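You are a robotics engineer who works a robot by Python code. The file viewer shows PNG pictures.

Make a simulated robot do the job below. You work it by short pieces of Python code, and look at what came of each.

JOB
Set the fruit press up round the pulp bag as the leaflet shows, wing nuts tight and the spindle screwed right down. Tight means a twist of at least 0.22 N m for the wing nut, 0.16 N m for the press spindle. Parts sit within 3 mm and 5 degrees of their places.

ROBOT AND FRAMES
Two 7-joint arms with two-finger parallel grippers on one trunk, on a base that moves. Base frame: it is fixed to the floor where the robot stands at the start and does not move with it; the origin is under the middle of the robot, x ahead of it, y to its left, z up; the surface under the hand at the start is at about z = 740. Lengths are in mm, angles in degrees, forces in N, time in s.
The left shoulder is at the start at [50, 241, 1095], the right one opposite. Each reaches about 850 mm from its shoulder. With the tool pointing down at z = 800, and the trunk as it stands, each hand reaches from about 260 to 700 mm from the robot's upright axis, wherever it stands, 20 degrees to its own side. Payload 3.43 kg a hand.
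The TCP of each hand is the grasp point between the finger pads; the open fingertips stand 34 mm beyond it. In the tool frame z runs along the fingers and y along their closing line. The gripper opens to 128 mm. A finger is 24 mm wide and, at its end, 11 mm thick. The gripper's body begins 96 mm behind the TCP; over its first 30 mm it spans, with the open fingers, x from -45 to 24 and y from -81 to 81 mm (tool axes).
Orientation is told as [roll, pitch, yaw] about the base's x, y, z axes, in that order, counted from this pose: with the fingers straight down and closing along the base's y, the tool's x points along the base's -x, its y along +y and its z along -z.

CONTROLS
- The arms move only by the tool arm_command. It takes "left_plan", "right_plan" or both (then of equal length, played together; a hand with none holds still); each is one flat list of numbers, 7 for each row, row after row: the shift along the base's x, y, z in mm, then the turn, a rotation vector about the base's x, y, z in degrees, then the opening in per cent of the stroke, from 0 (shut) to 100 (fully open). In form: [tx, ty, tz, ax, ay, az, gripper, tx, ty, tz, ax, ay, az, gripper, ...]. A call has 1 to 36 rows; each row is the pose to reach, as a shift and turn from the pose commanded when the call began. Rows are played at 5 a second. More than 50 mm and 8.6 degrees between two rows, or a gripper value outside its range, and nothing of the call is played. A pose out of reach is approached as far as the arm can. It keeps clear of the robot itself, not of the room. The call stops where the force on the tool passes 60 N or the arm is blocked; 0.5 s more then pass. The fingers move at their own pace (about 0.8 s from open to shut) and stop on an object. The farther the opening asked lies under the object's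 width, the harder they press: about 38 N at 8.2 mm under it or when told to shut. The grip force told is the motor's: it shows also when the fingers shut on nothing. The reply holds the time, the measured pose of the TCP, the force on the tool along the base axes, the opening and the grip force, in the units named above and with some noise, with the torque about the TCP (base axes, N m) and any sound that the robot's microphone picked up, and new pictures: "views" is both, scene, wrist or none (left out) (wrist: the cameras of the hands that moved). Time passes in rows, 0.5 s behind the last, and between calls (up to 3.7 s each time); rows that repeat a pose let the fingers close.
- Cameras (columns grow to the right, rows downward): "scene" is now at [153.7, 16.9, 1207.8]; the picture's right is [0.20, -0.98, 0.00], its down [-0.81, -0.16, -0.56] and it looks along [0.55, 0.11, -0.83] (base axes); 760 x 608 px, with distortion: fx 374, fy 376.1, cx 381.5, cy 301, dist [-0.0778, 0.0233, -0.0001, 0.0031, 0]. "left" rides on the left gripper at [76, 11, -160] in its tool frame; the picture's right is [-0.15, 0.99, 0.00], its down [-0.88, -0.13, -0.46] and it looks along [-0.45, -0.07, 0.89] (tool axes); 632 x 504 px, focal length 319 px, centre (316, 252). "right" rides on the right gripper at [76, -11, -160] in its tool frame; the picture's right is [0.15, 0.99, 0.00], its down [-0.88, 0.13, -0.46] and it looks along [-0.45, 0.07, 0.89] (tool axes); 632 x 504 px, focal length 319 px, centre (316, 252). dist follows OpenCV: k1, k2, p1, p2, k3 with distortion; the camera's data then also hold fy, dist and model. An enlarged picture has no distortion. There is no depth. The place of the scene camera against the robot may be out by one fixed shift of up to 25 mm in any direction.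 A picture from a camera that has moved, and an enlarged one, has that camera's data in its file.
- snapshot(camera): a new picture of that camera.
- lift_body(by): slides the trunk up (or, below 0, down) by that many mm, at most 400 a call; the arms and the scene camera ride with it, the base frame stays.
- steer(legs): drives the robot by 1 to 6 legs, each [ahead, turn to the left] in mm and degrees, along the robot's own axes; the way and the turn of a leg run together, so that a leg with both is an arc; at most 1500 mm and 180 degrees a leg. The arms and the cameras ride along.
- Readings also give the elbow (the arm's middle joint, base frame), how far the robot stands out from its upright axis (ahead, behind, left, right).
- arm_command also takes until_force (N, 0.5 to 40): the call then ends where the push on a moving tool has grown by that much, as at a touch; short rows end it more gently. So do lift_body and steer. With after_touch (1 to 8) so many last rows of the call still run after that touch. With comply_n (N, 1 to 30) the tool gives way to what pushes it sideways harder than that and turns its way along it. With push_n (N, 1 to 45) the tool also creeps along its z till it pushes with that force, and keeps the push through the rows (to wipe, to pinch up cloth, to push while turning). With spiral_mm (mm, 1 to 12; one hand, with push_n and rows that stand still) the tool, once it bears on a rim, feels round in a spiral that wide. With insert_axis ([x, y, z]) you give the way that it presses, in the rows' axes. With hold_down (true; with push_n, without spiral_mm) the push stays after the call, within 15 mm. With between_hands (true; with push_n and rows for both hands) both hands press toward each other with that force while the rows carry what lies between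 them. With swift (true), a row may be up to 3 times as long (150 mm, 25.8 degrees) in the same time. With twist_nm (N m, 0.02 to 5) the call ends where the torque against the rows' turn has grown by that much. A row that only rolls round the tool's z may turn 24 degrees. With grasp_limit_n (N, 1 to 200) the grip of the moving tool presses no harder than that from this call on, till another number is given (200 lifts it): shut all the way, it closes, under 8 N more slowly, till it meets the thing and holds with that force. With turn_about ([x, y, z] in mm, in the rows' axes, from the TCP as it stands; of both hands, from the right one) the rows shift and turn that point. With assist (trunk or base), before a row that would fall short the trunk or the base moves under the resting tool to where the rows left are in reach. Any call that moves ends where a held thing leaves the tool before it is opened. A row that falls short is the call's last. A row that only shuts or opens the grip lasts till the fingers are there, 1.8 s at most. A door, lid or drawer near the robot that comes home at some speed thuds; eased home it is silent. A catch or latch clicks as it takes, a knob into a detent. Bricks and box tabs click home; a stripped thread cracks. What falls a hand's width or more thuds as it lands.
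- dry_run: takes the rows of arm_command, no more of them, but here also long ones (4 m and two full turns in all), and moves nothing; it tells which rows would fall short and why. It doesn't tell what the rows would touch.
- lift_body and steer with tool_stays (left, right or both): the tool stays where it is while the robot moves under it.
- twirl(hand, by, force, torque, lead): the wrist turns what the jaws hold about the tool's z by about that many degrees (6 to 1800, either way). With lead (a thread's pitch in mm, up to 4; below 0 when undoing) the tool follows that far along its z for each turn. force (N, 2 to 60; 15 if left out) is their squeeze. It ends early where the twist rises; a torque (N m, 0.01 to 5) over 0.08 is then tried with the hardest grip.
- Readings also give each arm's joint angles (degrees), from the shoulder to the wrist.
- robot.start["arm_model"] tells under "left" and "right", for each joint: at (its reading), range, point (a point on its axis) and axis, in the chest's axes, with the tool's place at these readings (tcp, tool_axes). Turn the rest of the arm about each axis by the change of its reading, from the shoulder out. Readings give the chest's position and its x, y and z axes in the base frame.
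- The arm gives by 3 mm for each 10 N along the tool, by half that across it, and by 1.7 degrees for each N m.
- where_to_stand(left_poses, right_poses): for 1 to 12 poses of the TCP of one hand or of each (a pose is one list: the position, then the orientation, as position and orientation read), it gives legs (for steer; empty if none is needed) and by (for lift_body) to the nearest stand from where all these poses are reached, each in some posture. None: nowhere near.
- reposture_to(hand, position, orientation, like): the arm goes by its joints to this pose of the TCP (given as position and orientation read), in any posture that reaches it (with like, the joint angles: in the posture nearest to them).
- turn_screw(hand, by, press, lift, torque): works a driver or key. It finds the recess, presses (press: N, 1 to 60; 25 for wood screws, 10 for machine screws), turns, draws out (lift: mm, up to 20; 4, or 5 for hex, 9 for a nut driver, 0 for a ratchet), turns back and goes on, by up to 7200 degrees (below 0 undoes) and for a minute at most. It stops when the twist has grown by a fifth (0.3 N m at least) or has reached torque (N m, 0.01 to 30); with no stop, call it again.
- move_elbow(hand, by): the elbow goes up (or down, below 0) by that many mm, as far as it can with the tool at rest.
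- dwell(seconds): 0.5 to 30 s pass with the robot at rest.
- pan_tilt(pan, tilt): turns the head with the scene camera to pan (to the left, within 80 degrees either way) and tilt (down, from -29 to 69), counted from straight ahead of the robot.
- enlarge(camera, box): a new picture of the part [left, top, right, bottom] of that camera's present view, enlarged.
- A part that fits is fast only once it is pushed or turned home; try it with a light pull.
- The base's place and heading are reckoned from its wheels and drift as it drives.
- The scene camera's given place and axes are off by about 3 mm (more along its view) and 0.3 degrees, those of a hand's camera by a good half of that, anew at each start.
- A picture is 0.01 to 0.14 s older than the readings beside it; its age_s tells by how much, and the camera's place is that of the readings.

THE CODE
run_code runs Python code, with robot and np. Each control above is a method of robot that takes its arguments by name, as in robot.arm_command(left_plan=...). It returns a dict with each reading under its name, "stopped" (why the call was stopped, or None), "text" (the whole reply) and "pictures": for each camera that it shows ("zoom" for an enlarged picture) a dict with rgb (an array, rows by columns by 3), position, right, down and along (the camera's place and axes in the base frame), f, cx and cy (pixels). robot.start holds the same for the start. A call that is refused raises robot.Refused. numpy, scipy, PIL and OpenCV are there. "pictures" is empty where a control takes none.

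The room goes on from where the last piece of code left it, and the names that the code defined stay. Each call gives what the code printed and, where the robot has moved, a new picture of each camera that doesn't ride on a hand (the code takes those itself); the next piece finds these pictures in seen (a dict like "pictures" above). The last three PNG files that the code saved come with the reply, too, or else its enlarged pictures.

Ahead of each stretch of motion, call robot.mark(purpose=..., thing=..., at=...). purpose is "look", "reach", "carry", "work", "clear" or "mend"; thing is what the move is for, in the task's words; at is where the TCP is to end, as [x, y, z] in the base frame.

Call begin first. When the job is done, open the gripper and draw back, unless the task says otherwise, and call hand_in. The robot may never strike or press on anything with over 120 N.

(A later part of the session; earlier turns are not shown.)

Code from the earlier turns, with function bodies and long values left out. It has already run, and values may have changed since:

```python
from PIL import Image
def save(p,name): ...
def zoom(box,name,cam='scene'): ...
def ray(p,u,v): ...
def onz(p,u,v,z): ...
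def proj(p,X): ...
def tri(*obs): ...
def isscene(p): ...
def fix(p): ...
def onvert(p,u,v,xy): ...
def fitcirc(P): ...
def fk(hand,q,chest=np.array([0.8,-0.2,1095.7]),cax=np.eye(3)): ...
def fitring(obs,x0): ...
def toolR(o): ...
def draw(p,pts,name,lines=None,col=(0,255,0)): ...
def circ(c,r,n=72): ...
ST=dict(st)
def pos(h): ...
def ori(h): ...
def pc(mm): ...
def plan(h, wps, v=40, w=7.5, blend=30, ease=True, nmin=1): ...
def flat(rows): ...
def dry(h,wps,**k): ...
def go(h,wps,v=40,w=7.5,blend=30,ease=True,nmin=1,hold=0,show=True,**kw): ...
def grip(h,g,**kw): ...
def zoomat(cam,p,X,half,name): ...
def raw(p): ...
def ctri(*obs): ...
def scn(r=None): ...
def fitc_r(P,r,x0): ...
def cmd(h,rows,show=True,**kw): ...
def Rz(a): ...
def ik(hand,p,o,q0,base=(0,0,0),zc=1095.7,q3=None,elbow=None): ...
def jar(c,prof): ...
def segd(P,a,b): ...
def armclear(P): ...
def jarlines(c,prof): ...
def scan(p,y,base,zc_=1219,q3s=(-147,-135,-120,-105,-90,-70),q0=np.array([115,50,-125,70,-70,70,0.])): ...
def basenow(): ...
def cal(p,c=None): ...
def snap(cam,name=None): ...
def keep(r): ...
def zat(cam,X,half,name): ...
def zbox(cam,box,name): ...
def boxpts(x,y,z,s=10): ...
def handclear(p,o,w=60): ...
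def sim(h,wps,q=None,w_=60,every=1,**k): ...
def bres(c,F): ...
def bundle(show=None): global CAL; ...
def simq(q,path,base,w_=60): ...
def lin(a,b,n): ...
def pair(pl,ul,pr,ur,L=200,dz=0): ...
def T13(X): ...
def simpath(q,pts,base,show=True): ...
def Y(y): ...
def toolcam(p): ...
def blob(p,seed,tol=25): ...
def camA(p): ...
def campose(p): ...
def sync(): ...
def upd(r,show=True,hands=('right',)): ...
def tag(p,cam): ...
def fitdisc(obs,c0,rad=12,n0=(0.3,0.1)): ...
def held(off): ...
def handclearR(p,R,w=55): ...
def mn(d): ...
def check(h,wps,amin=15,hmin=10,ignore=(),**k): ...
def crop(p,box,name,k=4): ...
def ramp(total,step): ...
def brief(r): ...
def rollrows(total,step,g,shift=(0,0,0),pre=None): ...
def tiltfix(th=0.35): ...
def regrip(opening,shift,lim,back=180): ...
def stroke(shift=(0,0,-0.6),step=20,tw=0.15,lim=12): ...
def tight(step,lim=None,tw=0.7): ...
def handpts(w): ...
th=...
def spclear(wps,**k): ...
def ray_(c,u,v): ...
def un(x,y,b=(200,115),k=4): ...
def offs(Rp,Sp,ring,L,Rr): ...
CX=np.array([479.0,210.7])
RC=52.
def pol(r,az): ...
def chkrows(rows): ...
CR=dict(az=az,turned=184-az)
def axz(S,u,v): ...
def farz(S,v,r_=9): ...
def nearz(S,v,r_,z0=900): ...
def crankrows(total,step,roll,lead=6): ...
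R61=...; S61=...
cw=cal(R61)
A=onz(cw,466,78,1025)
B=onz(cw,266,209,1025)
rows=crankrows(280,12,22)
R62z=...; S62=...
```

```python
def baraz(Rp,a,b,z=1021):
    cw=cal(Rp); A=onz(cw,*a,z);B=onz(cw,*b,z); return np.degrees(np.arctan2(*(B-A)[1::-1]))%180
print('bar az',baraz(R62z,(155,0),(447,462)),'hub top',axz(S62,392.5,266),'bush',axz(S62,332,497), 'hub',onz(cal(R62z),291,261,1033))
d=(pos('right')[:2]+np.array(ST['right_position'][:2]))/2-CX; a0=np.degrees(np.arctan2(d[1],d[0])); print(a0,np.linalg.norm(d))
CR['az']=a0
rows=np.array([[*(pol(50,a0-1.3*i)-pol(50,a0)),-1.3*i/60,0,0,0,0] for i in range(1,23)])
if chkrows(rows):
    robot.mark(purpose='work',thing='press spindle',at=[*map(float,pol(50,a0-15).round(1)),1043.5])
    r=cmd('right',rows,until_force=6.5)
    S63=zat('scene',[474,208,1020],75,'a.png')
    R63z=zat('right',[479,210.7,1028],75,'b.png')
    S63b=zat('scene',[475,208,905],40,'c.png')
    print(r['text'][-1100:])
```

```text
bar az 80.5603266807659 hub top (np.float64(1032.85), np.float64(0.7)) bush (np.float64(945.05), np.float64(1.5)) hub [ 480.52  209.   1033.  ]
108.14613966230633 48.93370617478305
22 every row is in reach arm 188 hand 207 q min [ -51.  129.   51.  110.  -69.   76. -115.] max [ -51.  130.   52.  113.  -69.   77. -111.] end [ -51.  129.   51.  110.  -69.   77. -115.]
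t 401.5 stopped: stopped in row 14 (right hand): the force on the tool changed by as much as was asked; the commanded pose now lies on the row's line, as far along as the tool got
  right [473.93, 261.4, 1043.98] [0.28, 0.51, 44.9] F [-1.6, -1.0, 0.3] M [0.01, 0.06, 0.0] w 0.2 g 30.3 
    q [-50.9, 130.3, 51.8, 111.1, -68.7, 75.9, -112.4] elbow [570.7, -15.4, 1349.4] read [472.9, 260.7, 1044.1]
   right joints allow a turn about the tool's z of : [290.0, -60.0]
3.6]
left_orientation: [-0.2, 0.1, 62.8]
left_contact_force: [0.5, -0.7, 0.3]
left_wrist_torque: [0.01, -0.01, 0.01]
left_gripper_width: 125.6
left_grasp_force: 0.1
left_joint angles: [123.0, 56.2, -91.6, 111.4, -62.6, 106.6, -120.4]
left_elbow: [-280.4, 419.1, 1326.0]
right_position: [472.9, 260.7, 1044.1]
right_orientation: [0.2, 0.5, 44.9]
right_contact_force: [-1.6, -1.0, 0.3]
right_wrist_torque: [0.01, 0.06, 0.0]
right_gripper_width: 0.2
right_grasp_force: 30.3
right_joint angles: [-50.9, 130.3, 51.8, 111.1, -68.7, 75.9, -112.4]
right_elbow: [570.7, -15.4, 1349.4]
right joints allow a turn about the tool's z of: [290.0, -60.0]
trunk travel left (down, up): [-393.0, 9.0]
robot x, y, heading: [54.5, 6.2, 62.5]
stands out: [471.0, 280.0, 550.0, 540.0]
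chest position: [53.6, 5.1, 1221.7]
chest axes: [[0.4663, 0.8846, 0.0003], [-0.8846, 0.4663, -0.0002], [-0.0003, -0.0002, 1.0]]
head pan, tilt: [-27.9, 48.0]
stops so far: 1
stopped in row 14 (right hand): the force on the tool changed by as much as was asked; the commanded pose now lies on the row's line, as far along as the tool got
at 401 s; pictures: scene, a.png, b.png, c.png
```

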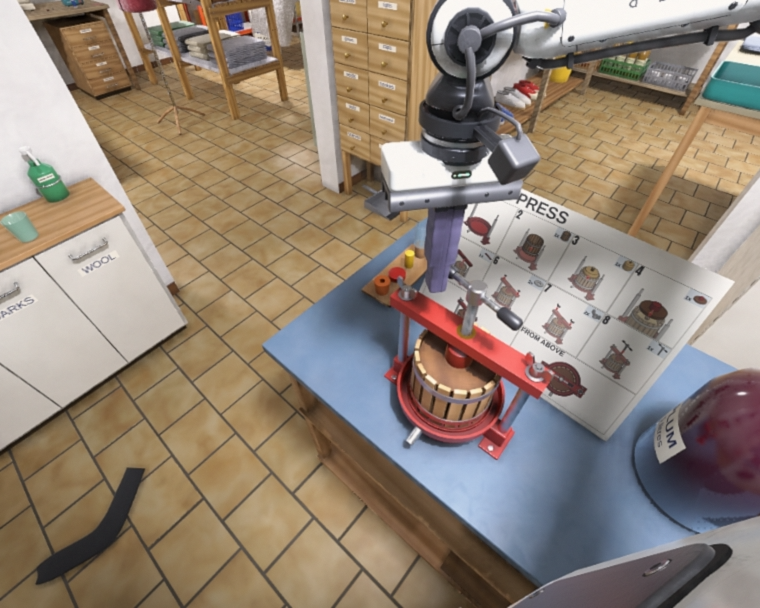

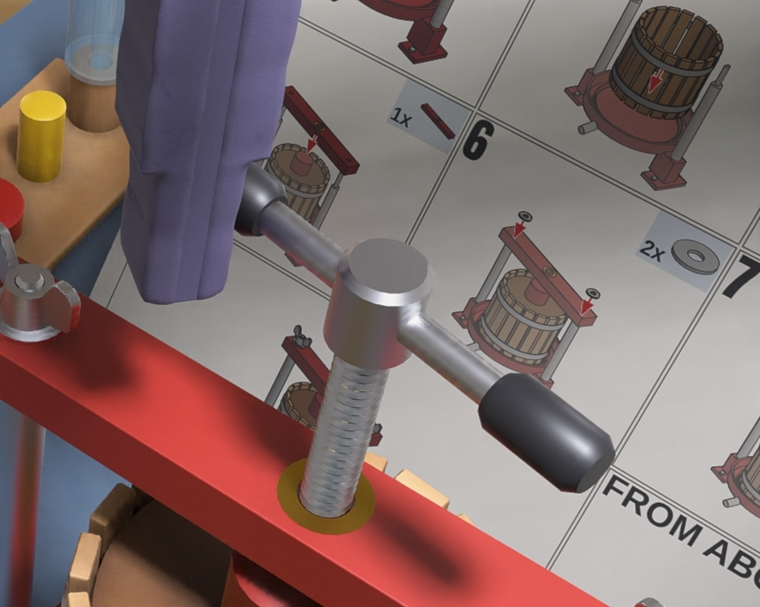

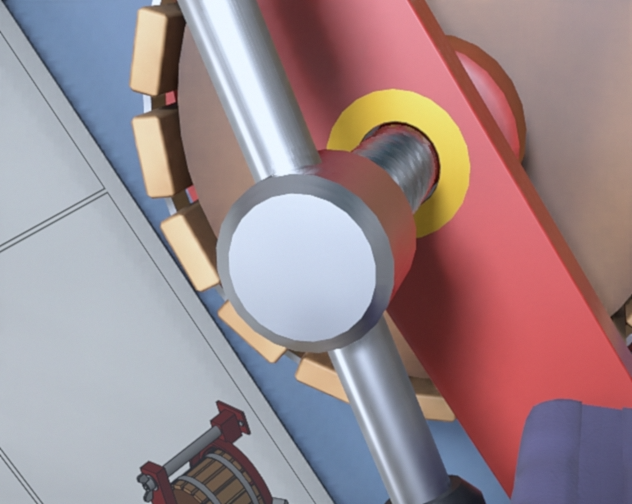

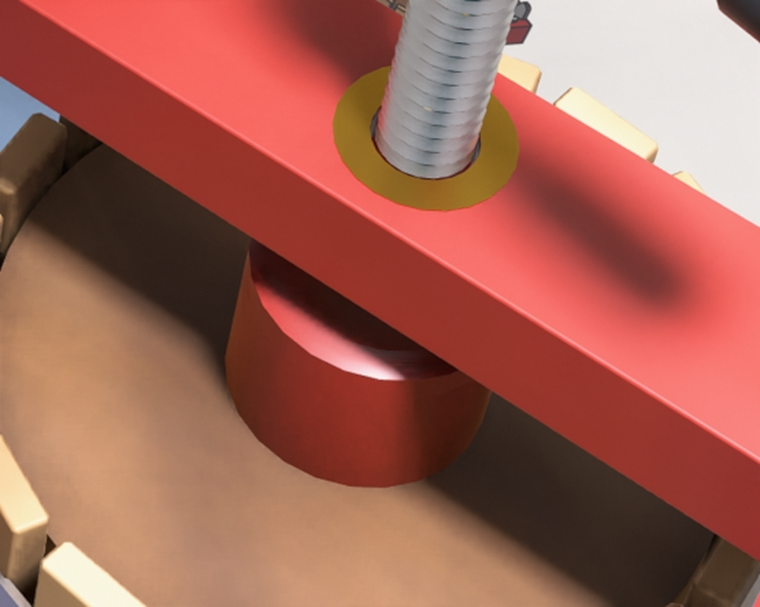

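```python
print('bar az',baraz(R63z,(217,0),(417,492)))
d=(pos('right')[:2]+np.array(ST['right_position'][:2]))/2-CX; a0=np.degrees(np.arctan2(d[1],d[0])); print(a0,np.linalg.norm(d))
rows=[[*(pol(50.5,a0-a)-pol(50.5,a0)),0,0,0,0,0] for a in (0.8,1.6,2.3,2.3,2.3,2.3)]
r=cmd('right',rows,until_force=9)
print({k:v for k,v in r.items() if 'mean' in k})
F=np.array(r.get('right_mean force',r['right_contact_force']),float); M=r['right_wrist_torque']
d=(pos('right')[:2]+np.array(ST['right_position'][:2]))/2-CX
print('twist about the spindle',(d[0]*F[1]-d[1]*F[0])/1000+M[2])
R64z=zat('right',[479,210.7,1028],75,'b.png')
```

```text
bar az 70.91888933303086
95.71059313749964 50.9528693990829
t 402.8 stopped: None
  right [475.07, 262.6, 1043.11] [0.3, 0.27, 45.01] F [-2.8, 0.6, -2.1] M [0.02, 0.07, 0.04] w 0.2 g 29.4 
    q [-50.8, 130.3, 51.6, 111.1, -68.9, 75.7, -112.3] elbow [571.4, -16.6, 1346.7] read [474.4, 262.2, 1043.7]
   right_mean force : [-3.27, 0.48, -2.57]
   right joints allow a turn about the tool's z of : [290.0, -60.0]
{'left_mean force': [-0.31, 0.17, -0.28], 'right_mean force': [-3.27, 0.48, -2.57]}
twist about the spindle 0.2078266000000001
at 403 s; pictures: scene, b.png
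```

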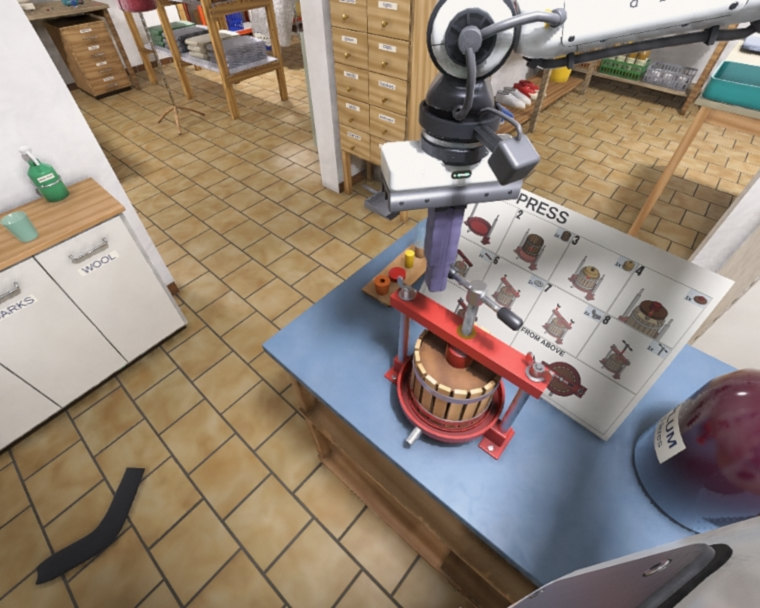

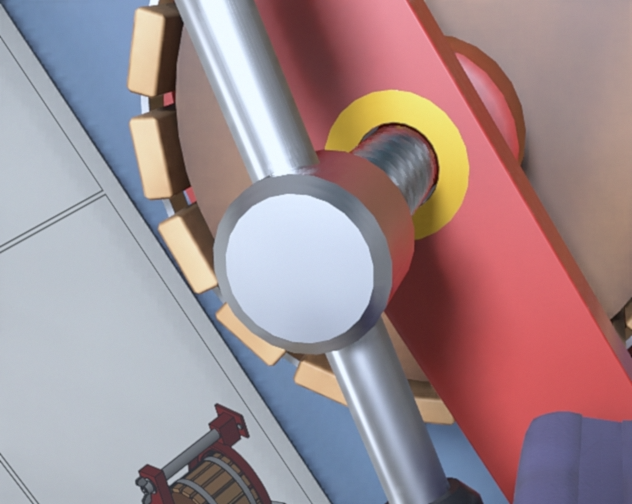

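```python
print('bar az',baraz(R64z,(217,0),(412,492)))
d=(pos('right')[:2]+np.array(ST['right_position'][:2]))/2-CX; a0=np.degrees(np.arctan2(d[1],d[0])); print(a0,np.linalg.norm(d))
rows=[[*(pol(51,a0-a)-pol(51,a0)),-a*0.08,0,0,0,0] for a in (1.2,2.4,3.6,4.8,5.6,6,6,6,6)]
r=cmd('right',rows,until_force=8)
F=np.array(r.get('right_mean force',r['right_contact_force']),float); M=r['right_wrist_torque']
d=(pos('right')[:2]+np.array(ST['right_position'][:2]))/2-CX
print('twist about the spindle',(d[0]*F[1]-d[1]*F[0])/1000,M[2])
R65z=zat('right',[479,210.7,1028],75,'b.png')
print([l for l in r['text'].split('\n') if 'sound' in l or 'heard' in l])
```

```text
bar az 70.4698440642459
94.33031822302864 52.04858211325265
t 404.8 stopped: None
  right [477.7, 261.29, 1044.3] [0.26, 0.42, 44.96] F [-6.6, -2.1, -0.2] M [-0.06, 0.11, -0.05] w 0.2 g 29.7 
    q [-50.9, 130.0, 51.4, 110.6, -68.8, 76.0, -113.1] elbow [574.1, -19.4, 1347.5] read [476.8, 261.8, 1043.7]
   right_mean force : [-6.0, -1.83, -0.33]
   right joints allow a turn about the tool's z of : [290.0, -60.0]
twist about the spindle 0.3059190000000002 -0.05
[]
at 405 s; pictures: scene, b.png
```

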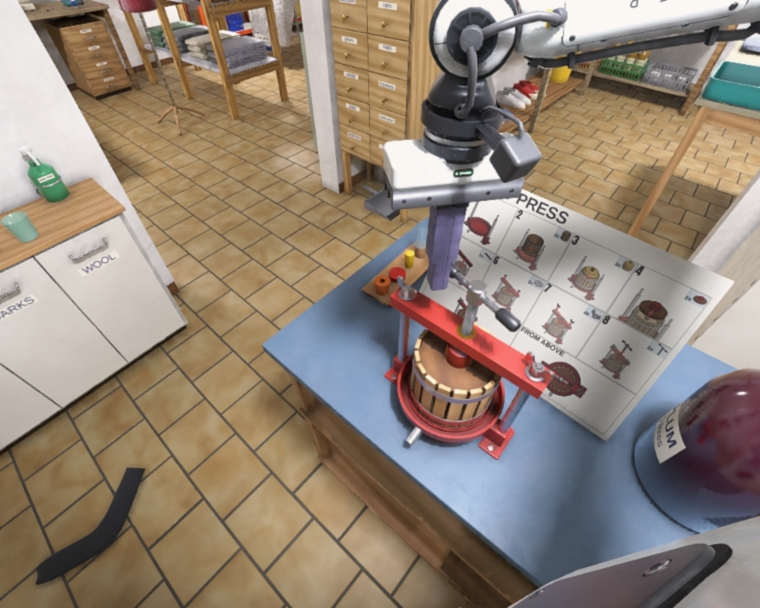

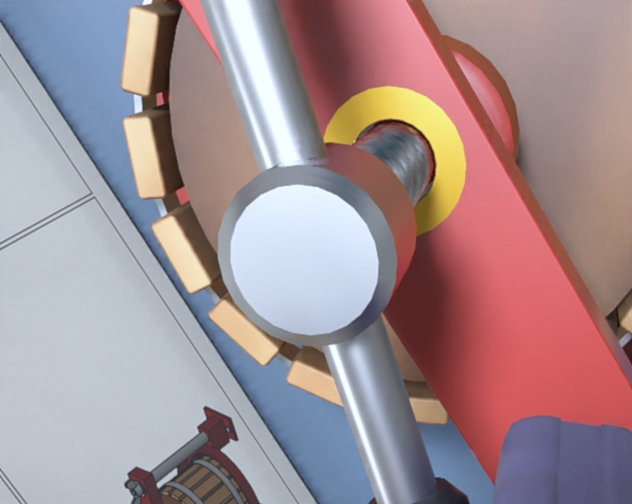

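```python
print('bar az',baraz(R65z,(237,0),(406,492)))
p=pos('right')
wps=[(p+[-14,5,3],None,0),(p+[-30,5,60],None,10),([420,235,1200],[0,0,45],100)]
if check('right',wps,amin=60,hmin=30,blend=[8,30],v=32):
    robot.mark(purpose='clear',thing='press spindle',at=[420,235,1200])
    r=go('right',wps,blend=[8,30],v=32)
    print([l for l in r['text'].split('\n') if 'sound' in l or 'heard' in l])
    S66=zat('scene',[474,208,900],175,'a.png')
    R66=snap('right','b.png')
    R66z=zat('right',[479,210.7,930],150,'c.png')
```

```text
bar az 68.1218927173282
OK 8 rows every row is in reach e 0.0 arm (197, 'plum') hand (242, 'leaf') end q [ -35.  134.   62.  108.  -51.   94. -109.] [ 539.  -39. 1404.]
t 406.8 stopped: None
  right [424.45, 236.7, 1198.56] [0.38, -0.29, 44.7] F [-0.6, -0.6, -0.2] M [0.01, 0.01, 0.01] w 127.6 g 0.0 
    q [-33.9, 134.0, 61.3, 108.4, -51.2, 93.1, -108.8] elbow [539.4, -42.7, 1405.6] read [423.7, 235.7, 1200.1]
   right joints allow a turn about the tool's z of : [290.0, -70.0]
[]
at 407 s; pictures: scene, a.png, b.png, c.png
```

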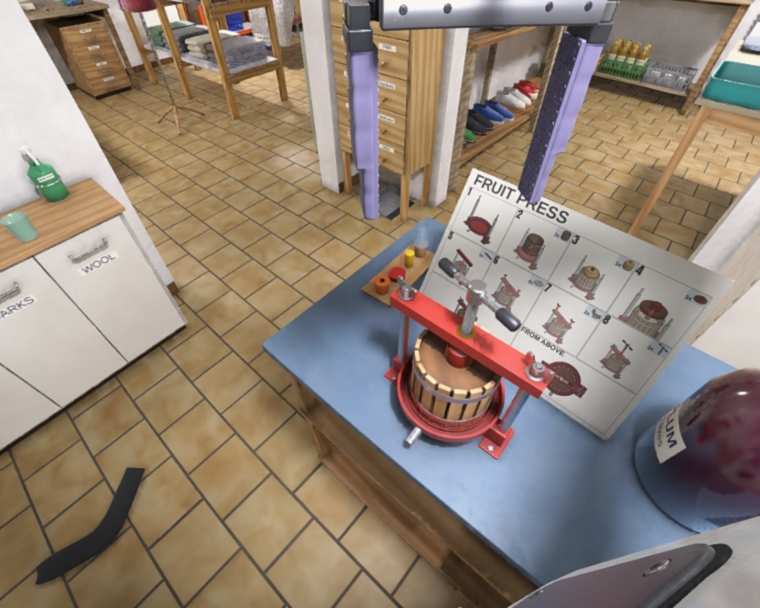

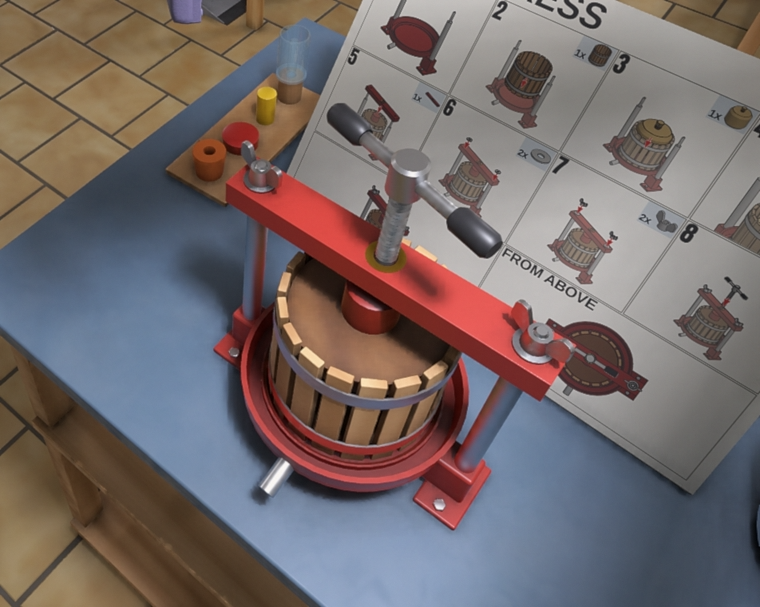

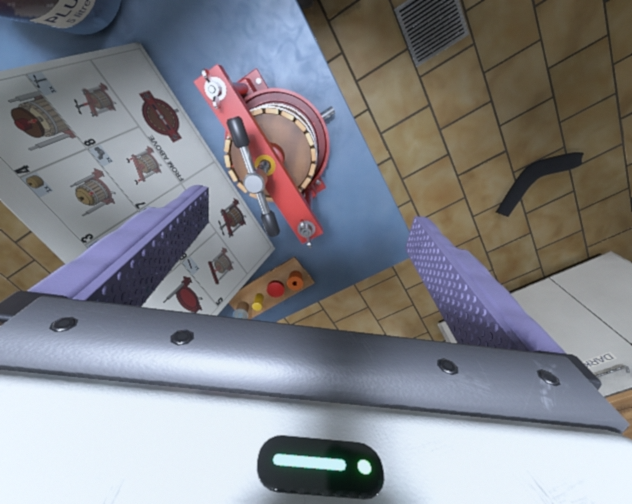

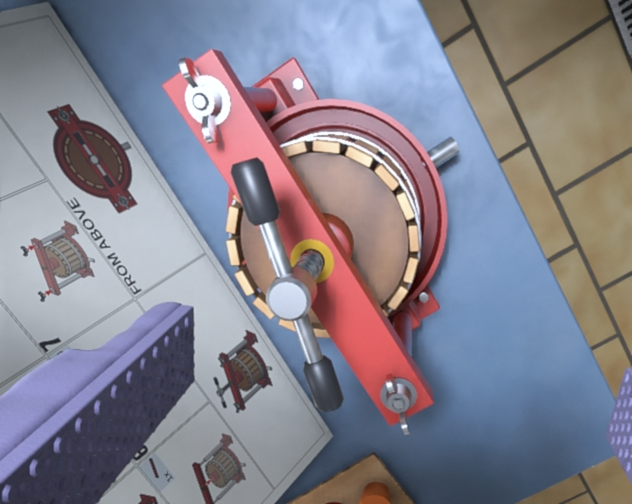

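```python
print('bar az',baraz(R66z,(266,223),(316,360)))
a=zat('scene',[461,107,960],40,'a.png'); b=zat('scene',[486,308,958],40,'b.png')
Image.fromarray(np.hstack([a['rgb'],b['rgb']])).save('a.png')
S67=zat('scene',[474,208,860],105,'b.png')
L=[np.c_[475.5+r_*np.cos(th),208.3+r_*np.sin(th),z+0*th] for r_,z in ((20,913),)]
draw(cal(S67),None,'b.png',lines=L)
Lp=snap('left','c.png')
```

```text
bar az 68.5222000958861
at 407 s; pictures: a.png, b.png, c.png
```

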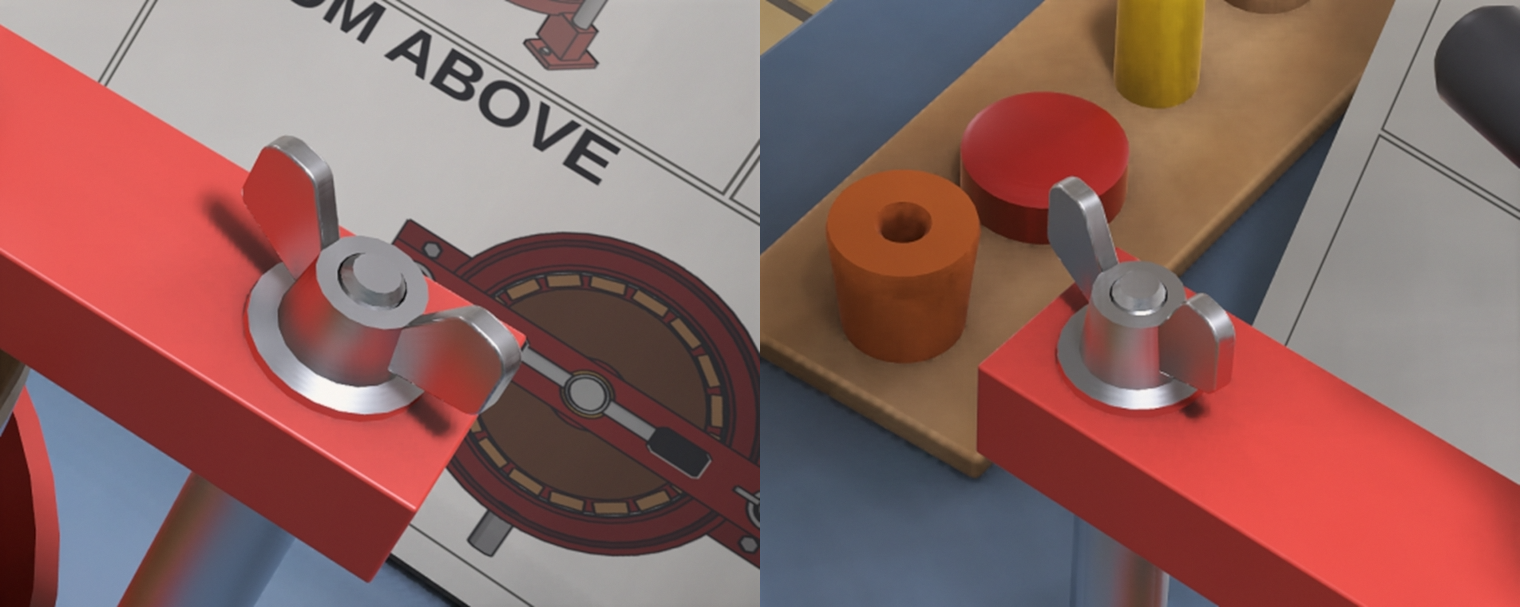

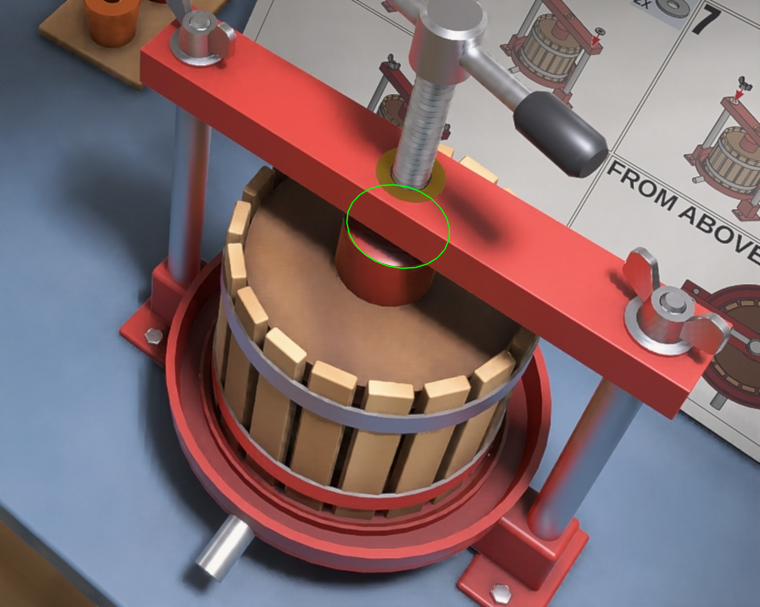

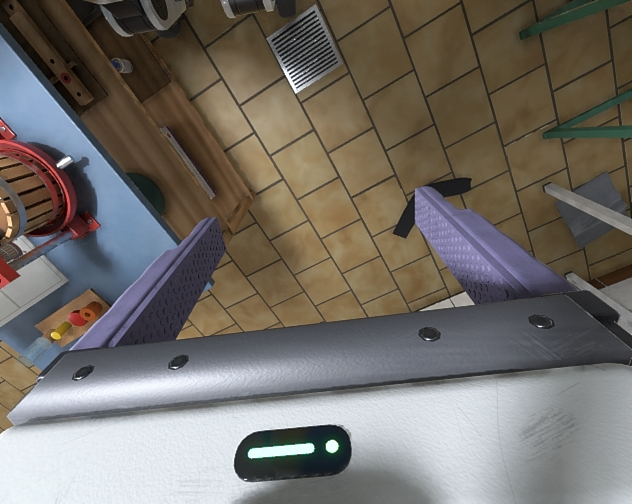

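Request:
hand_in()

```text
Handed in.
```

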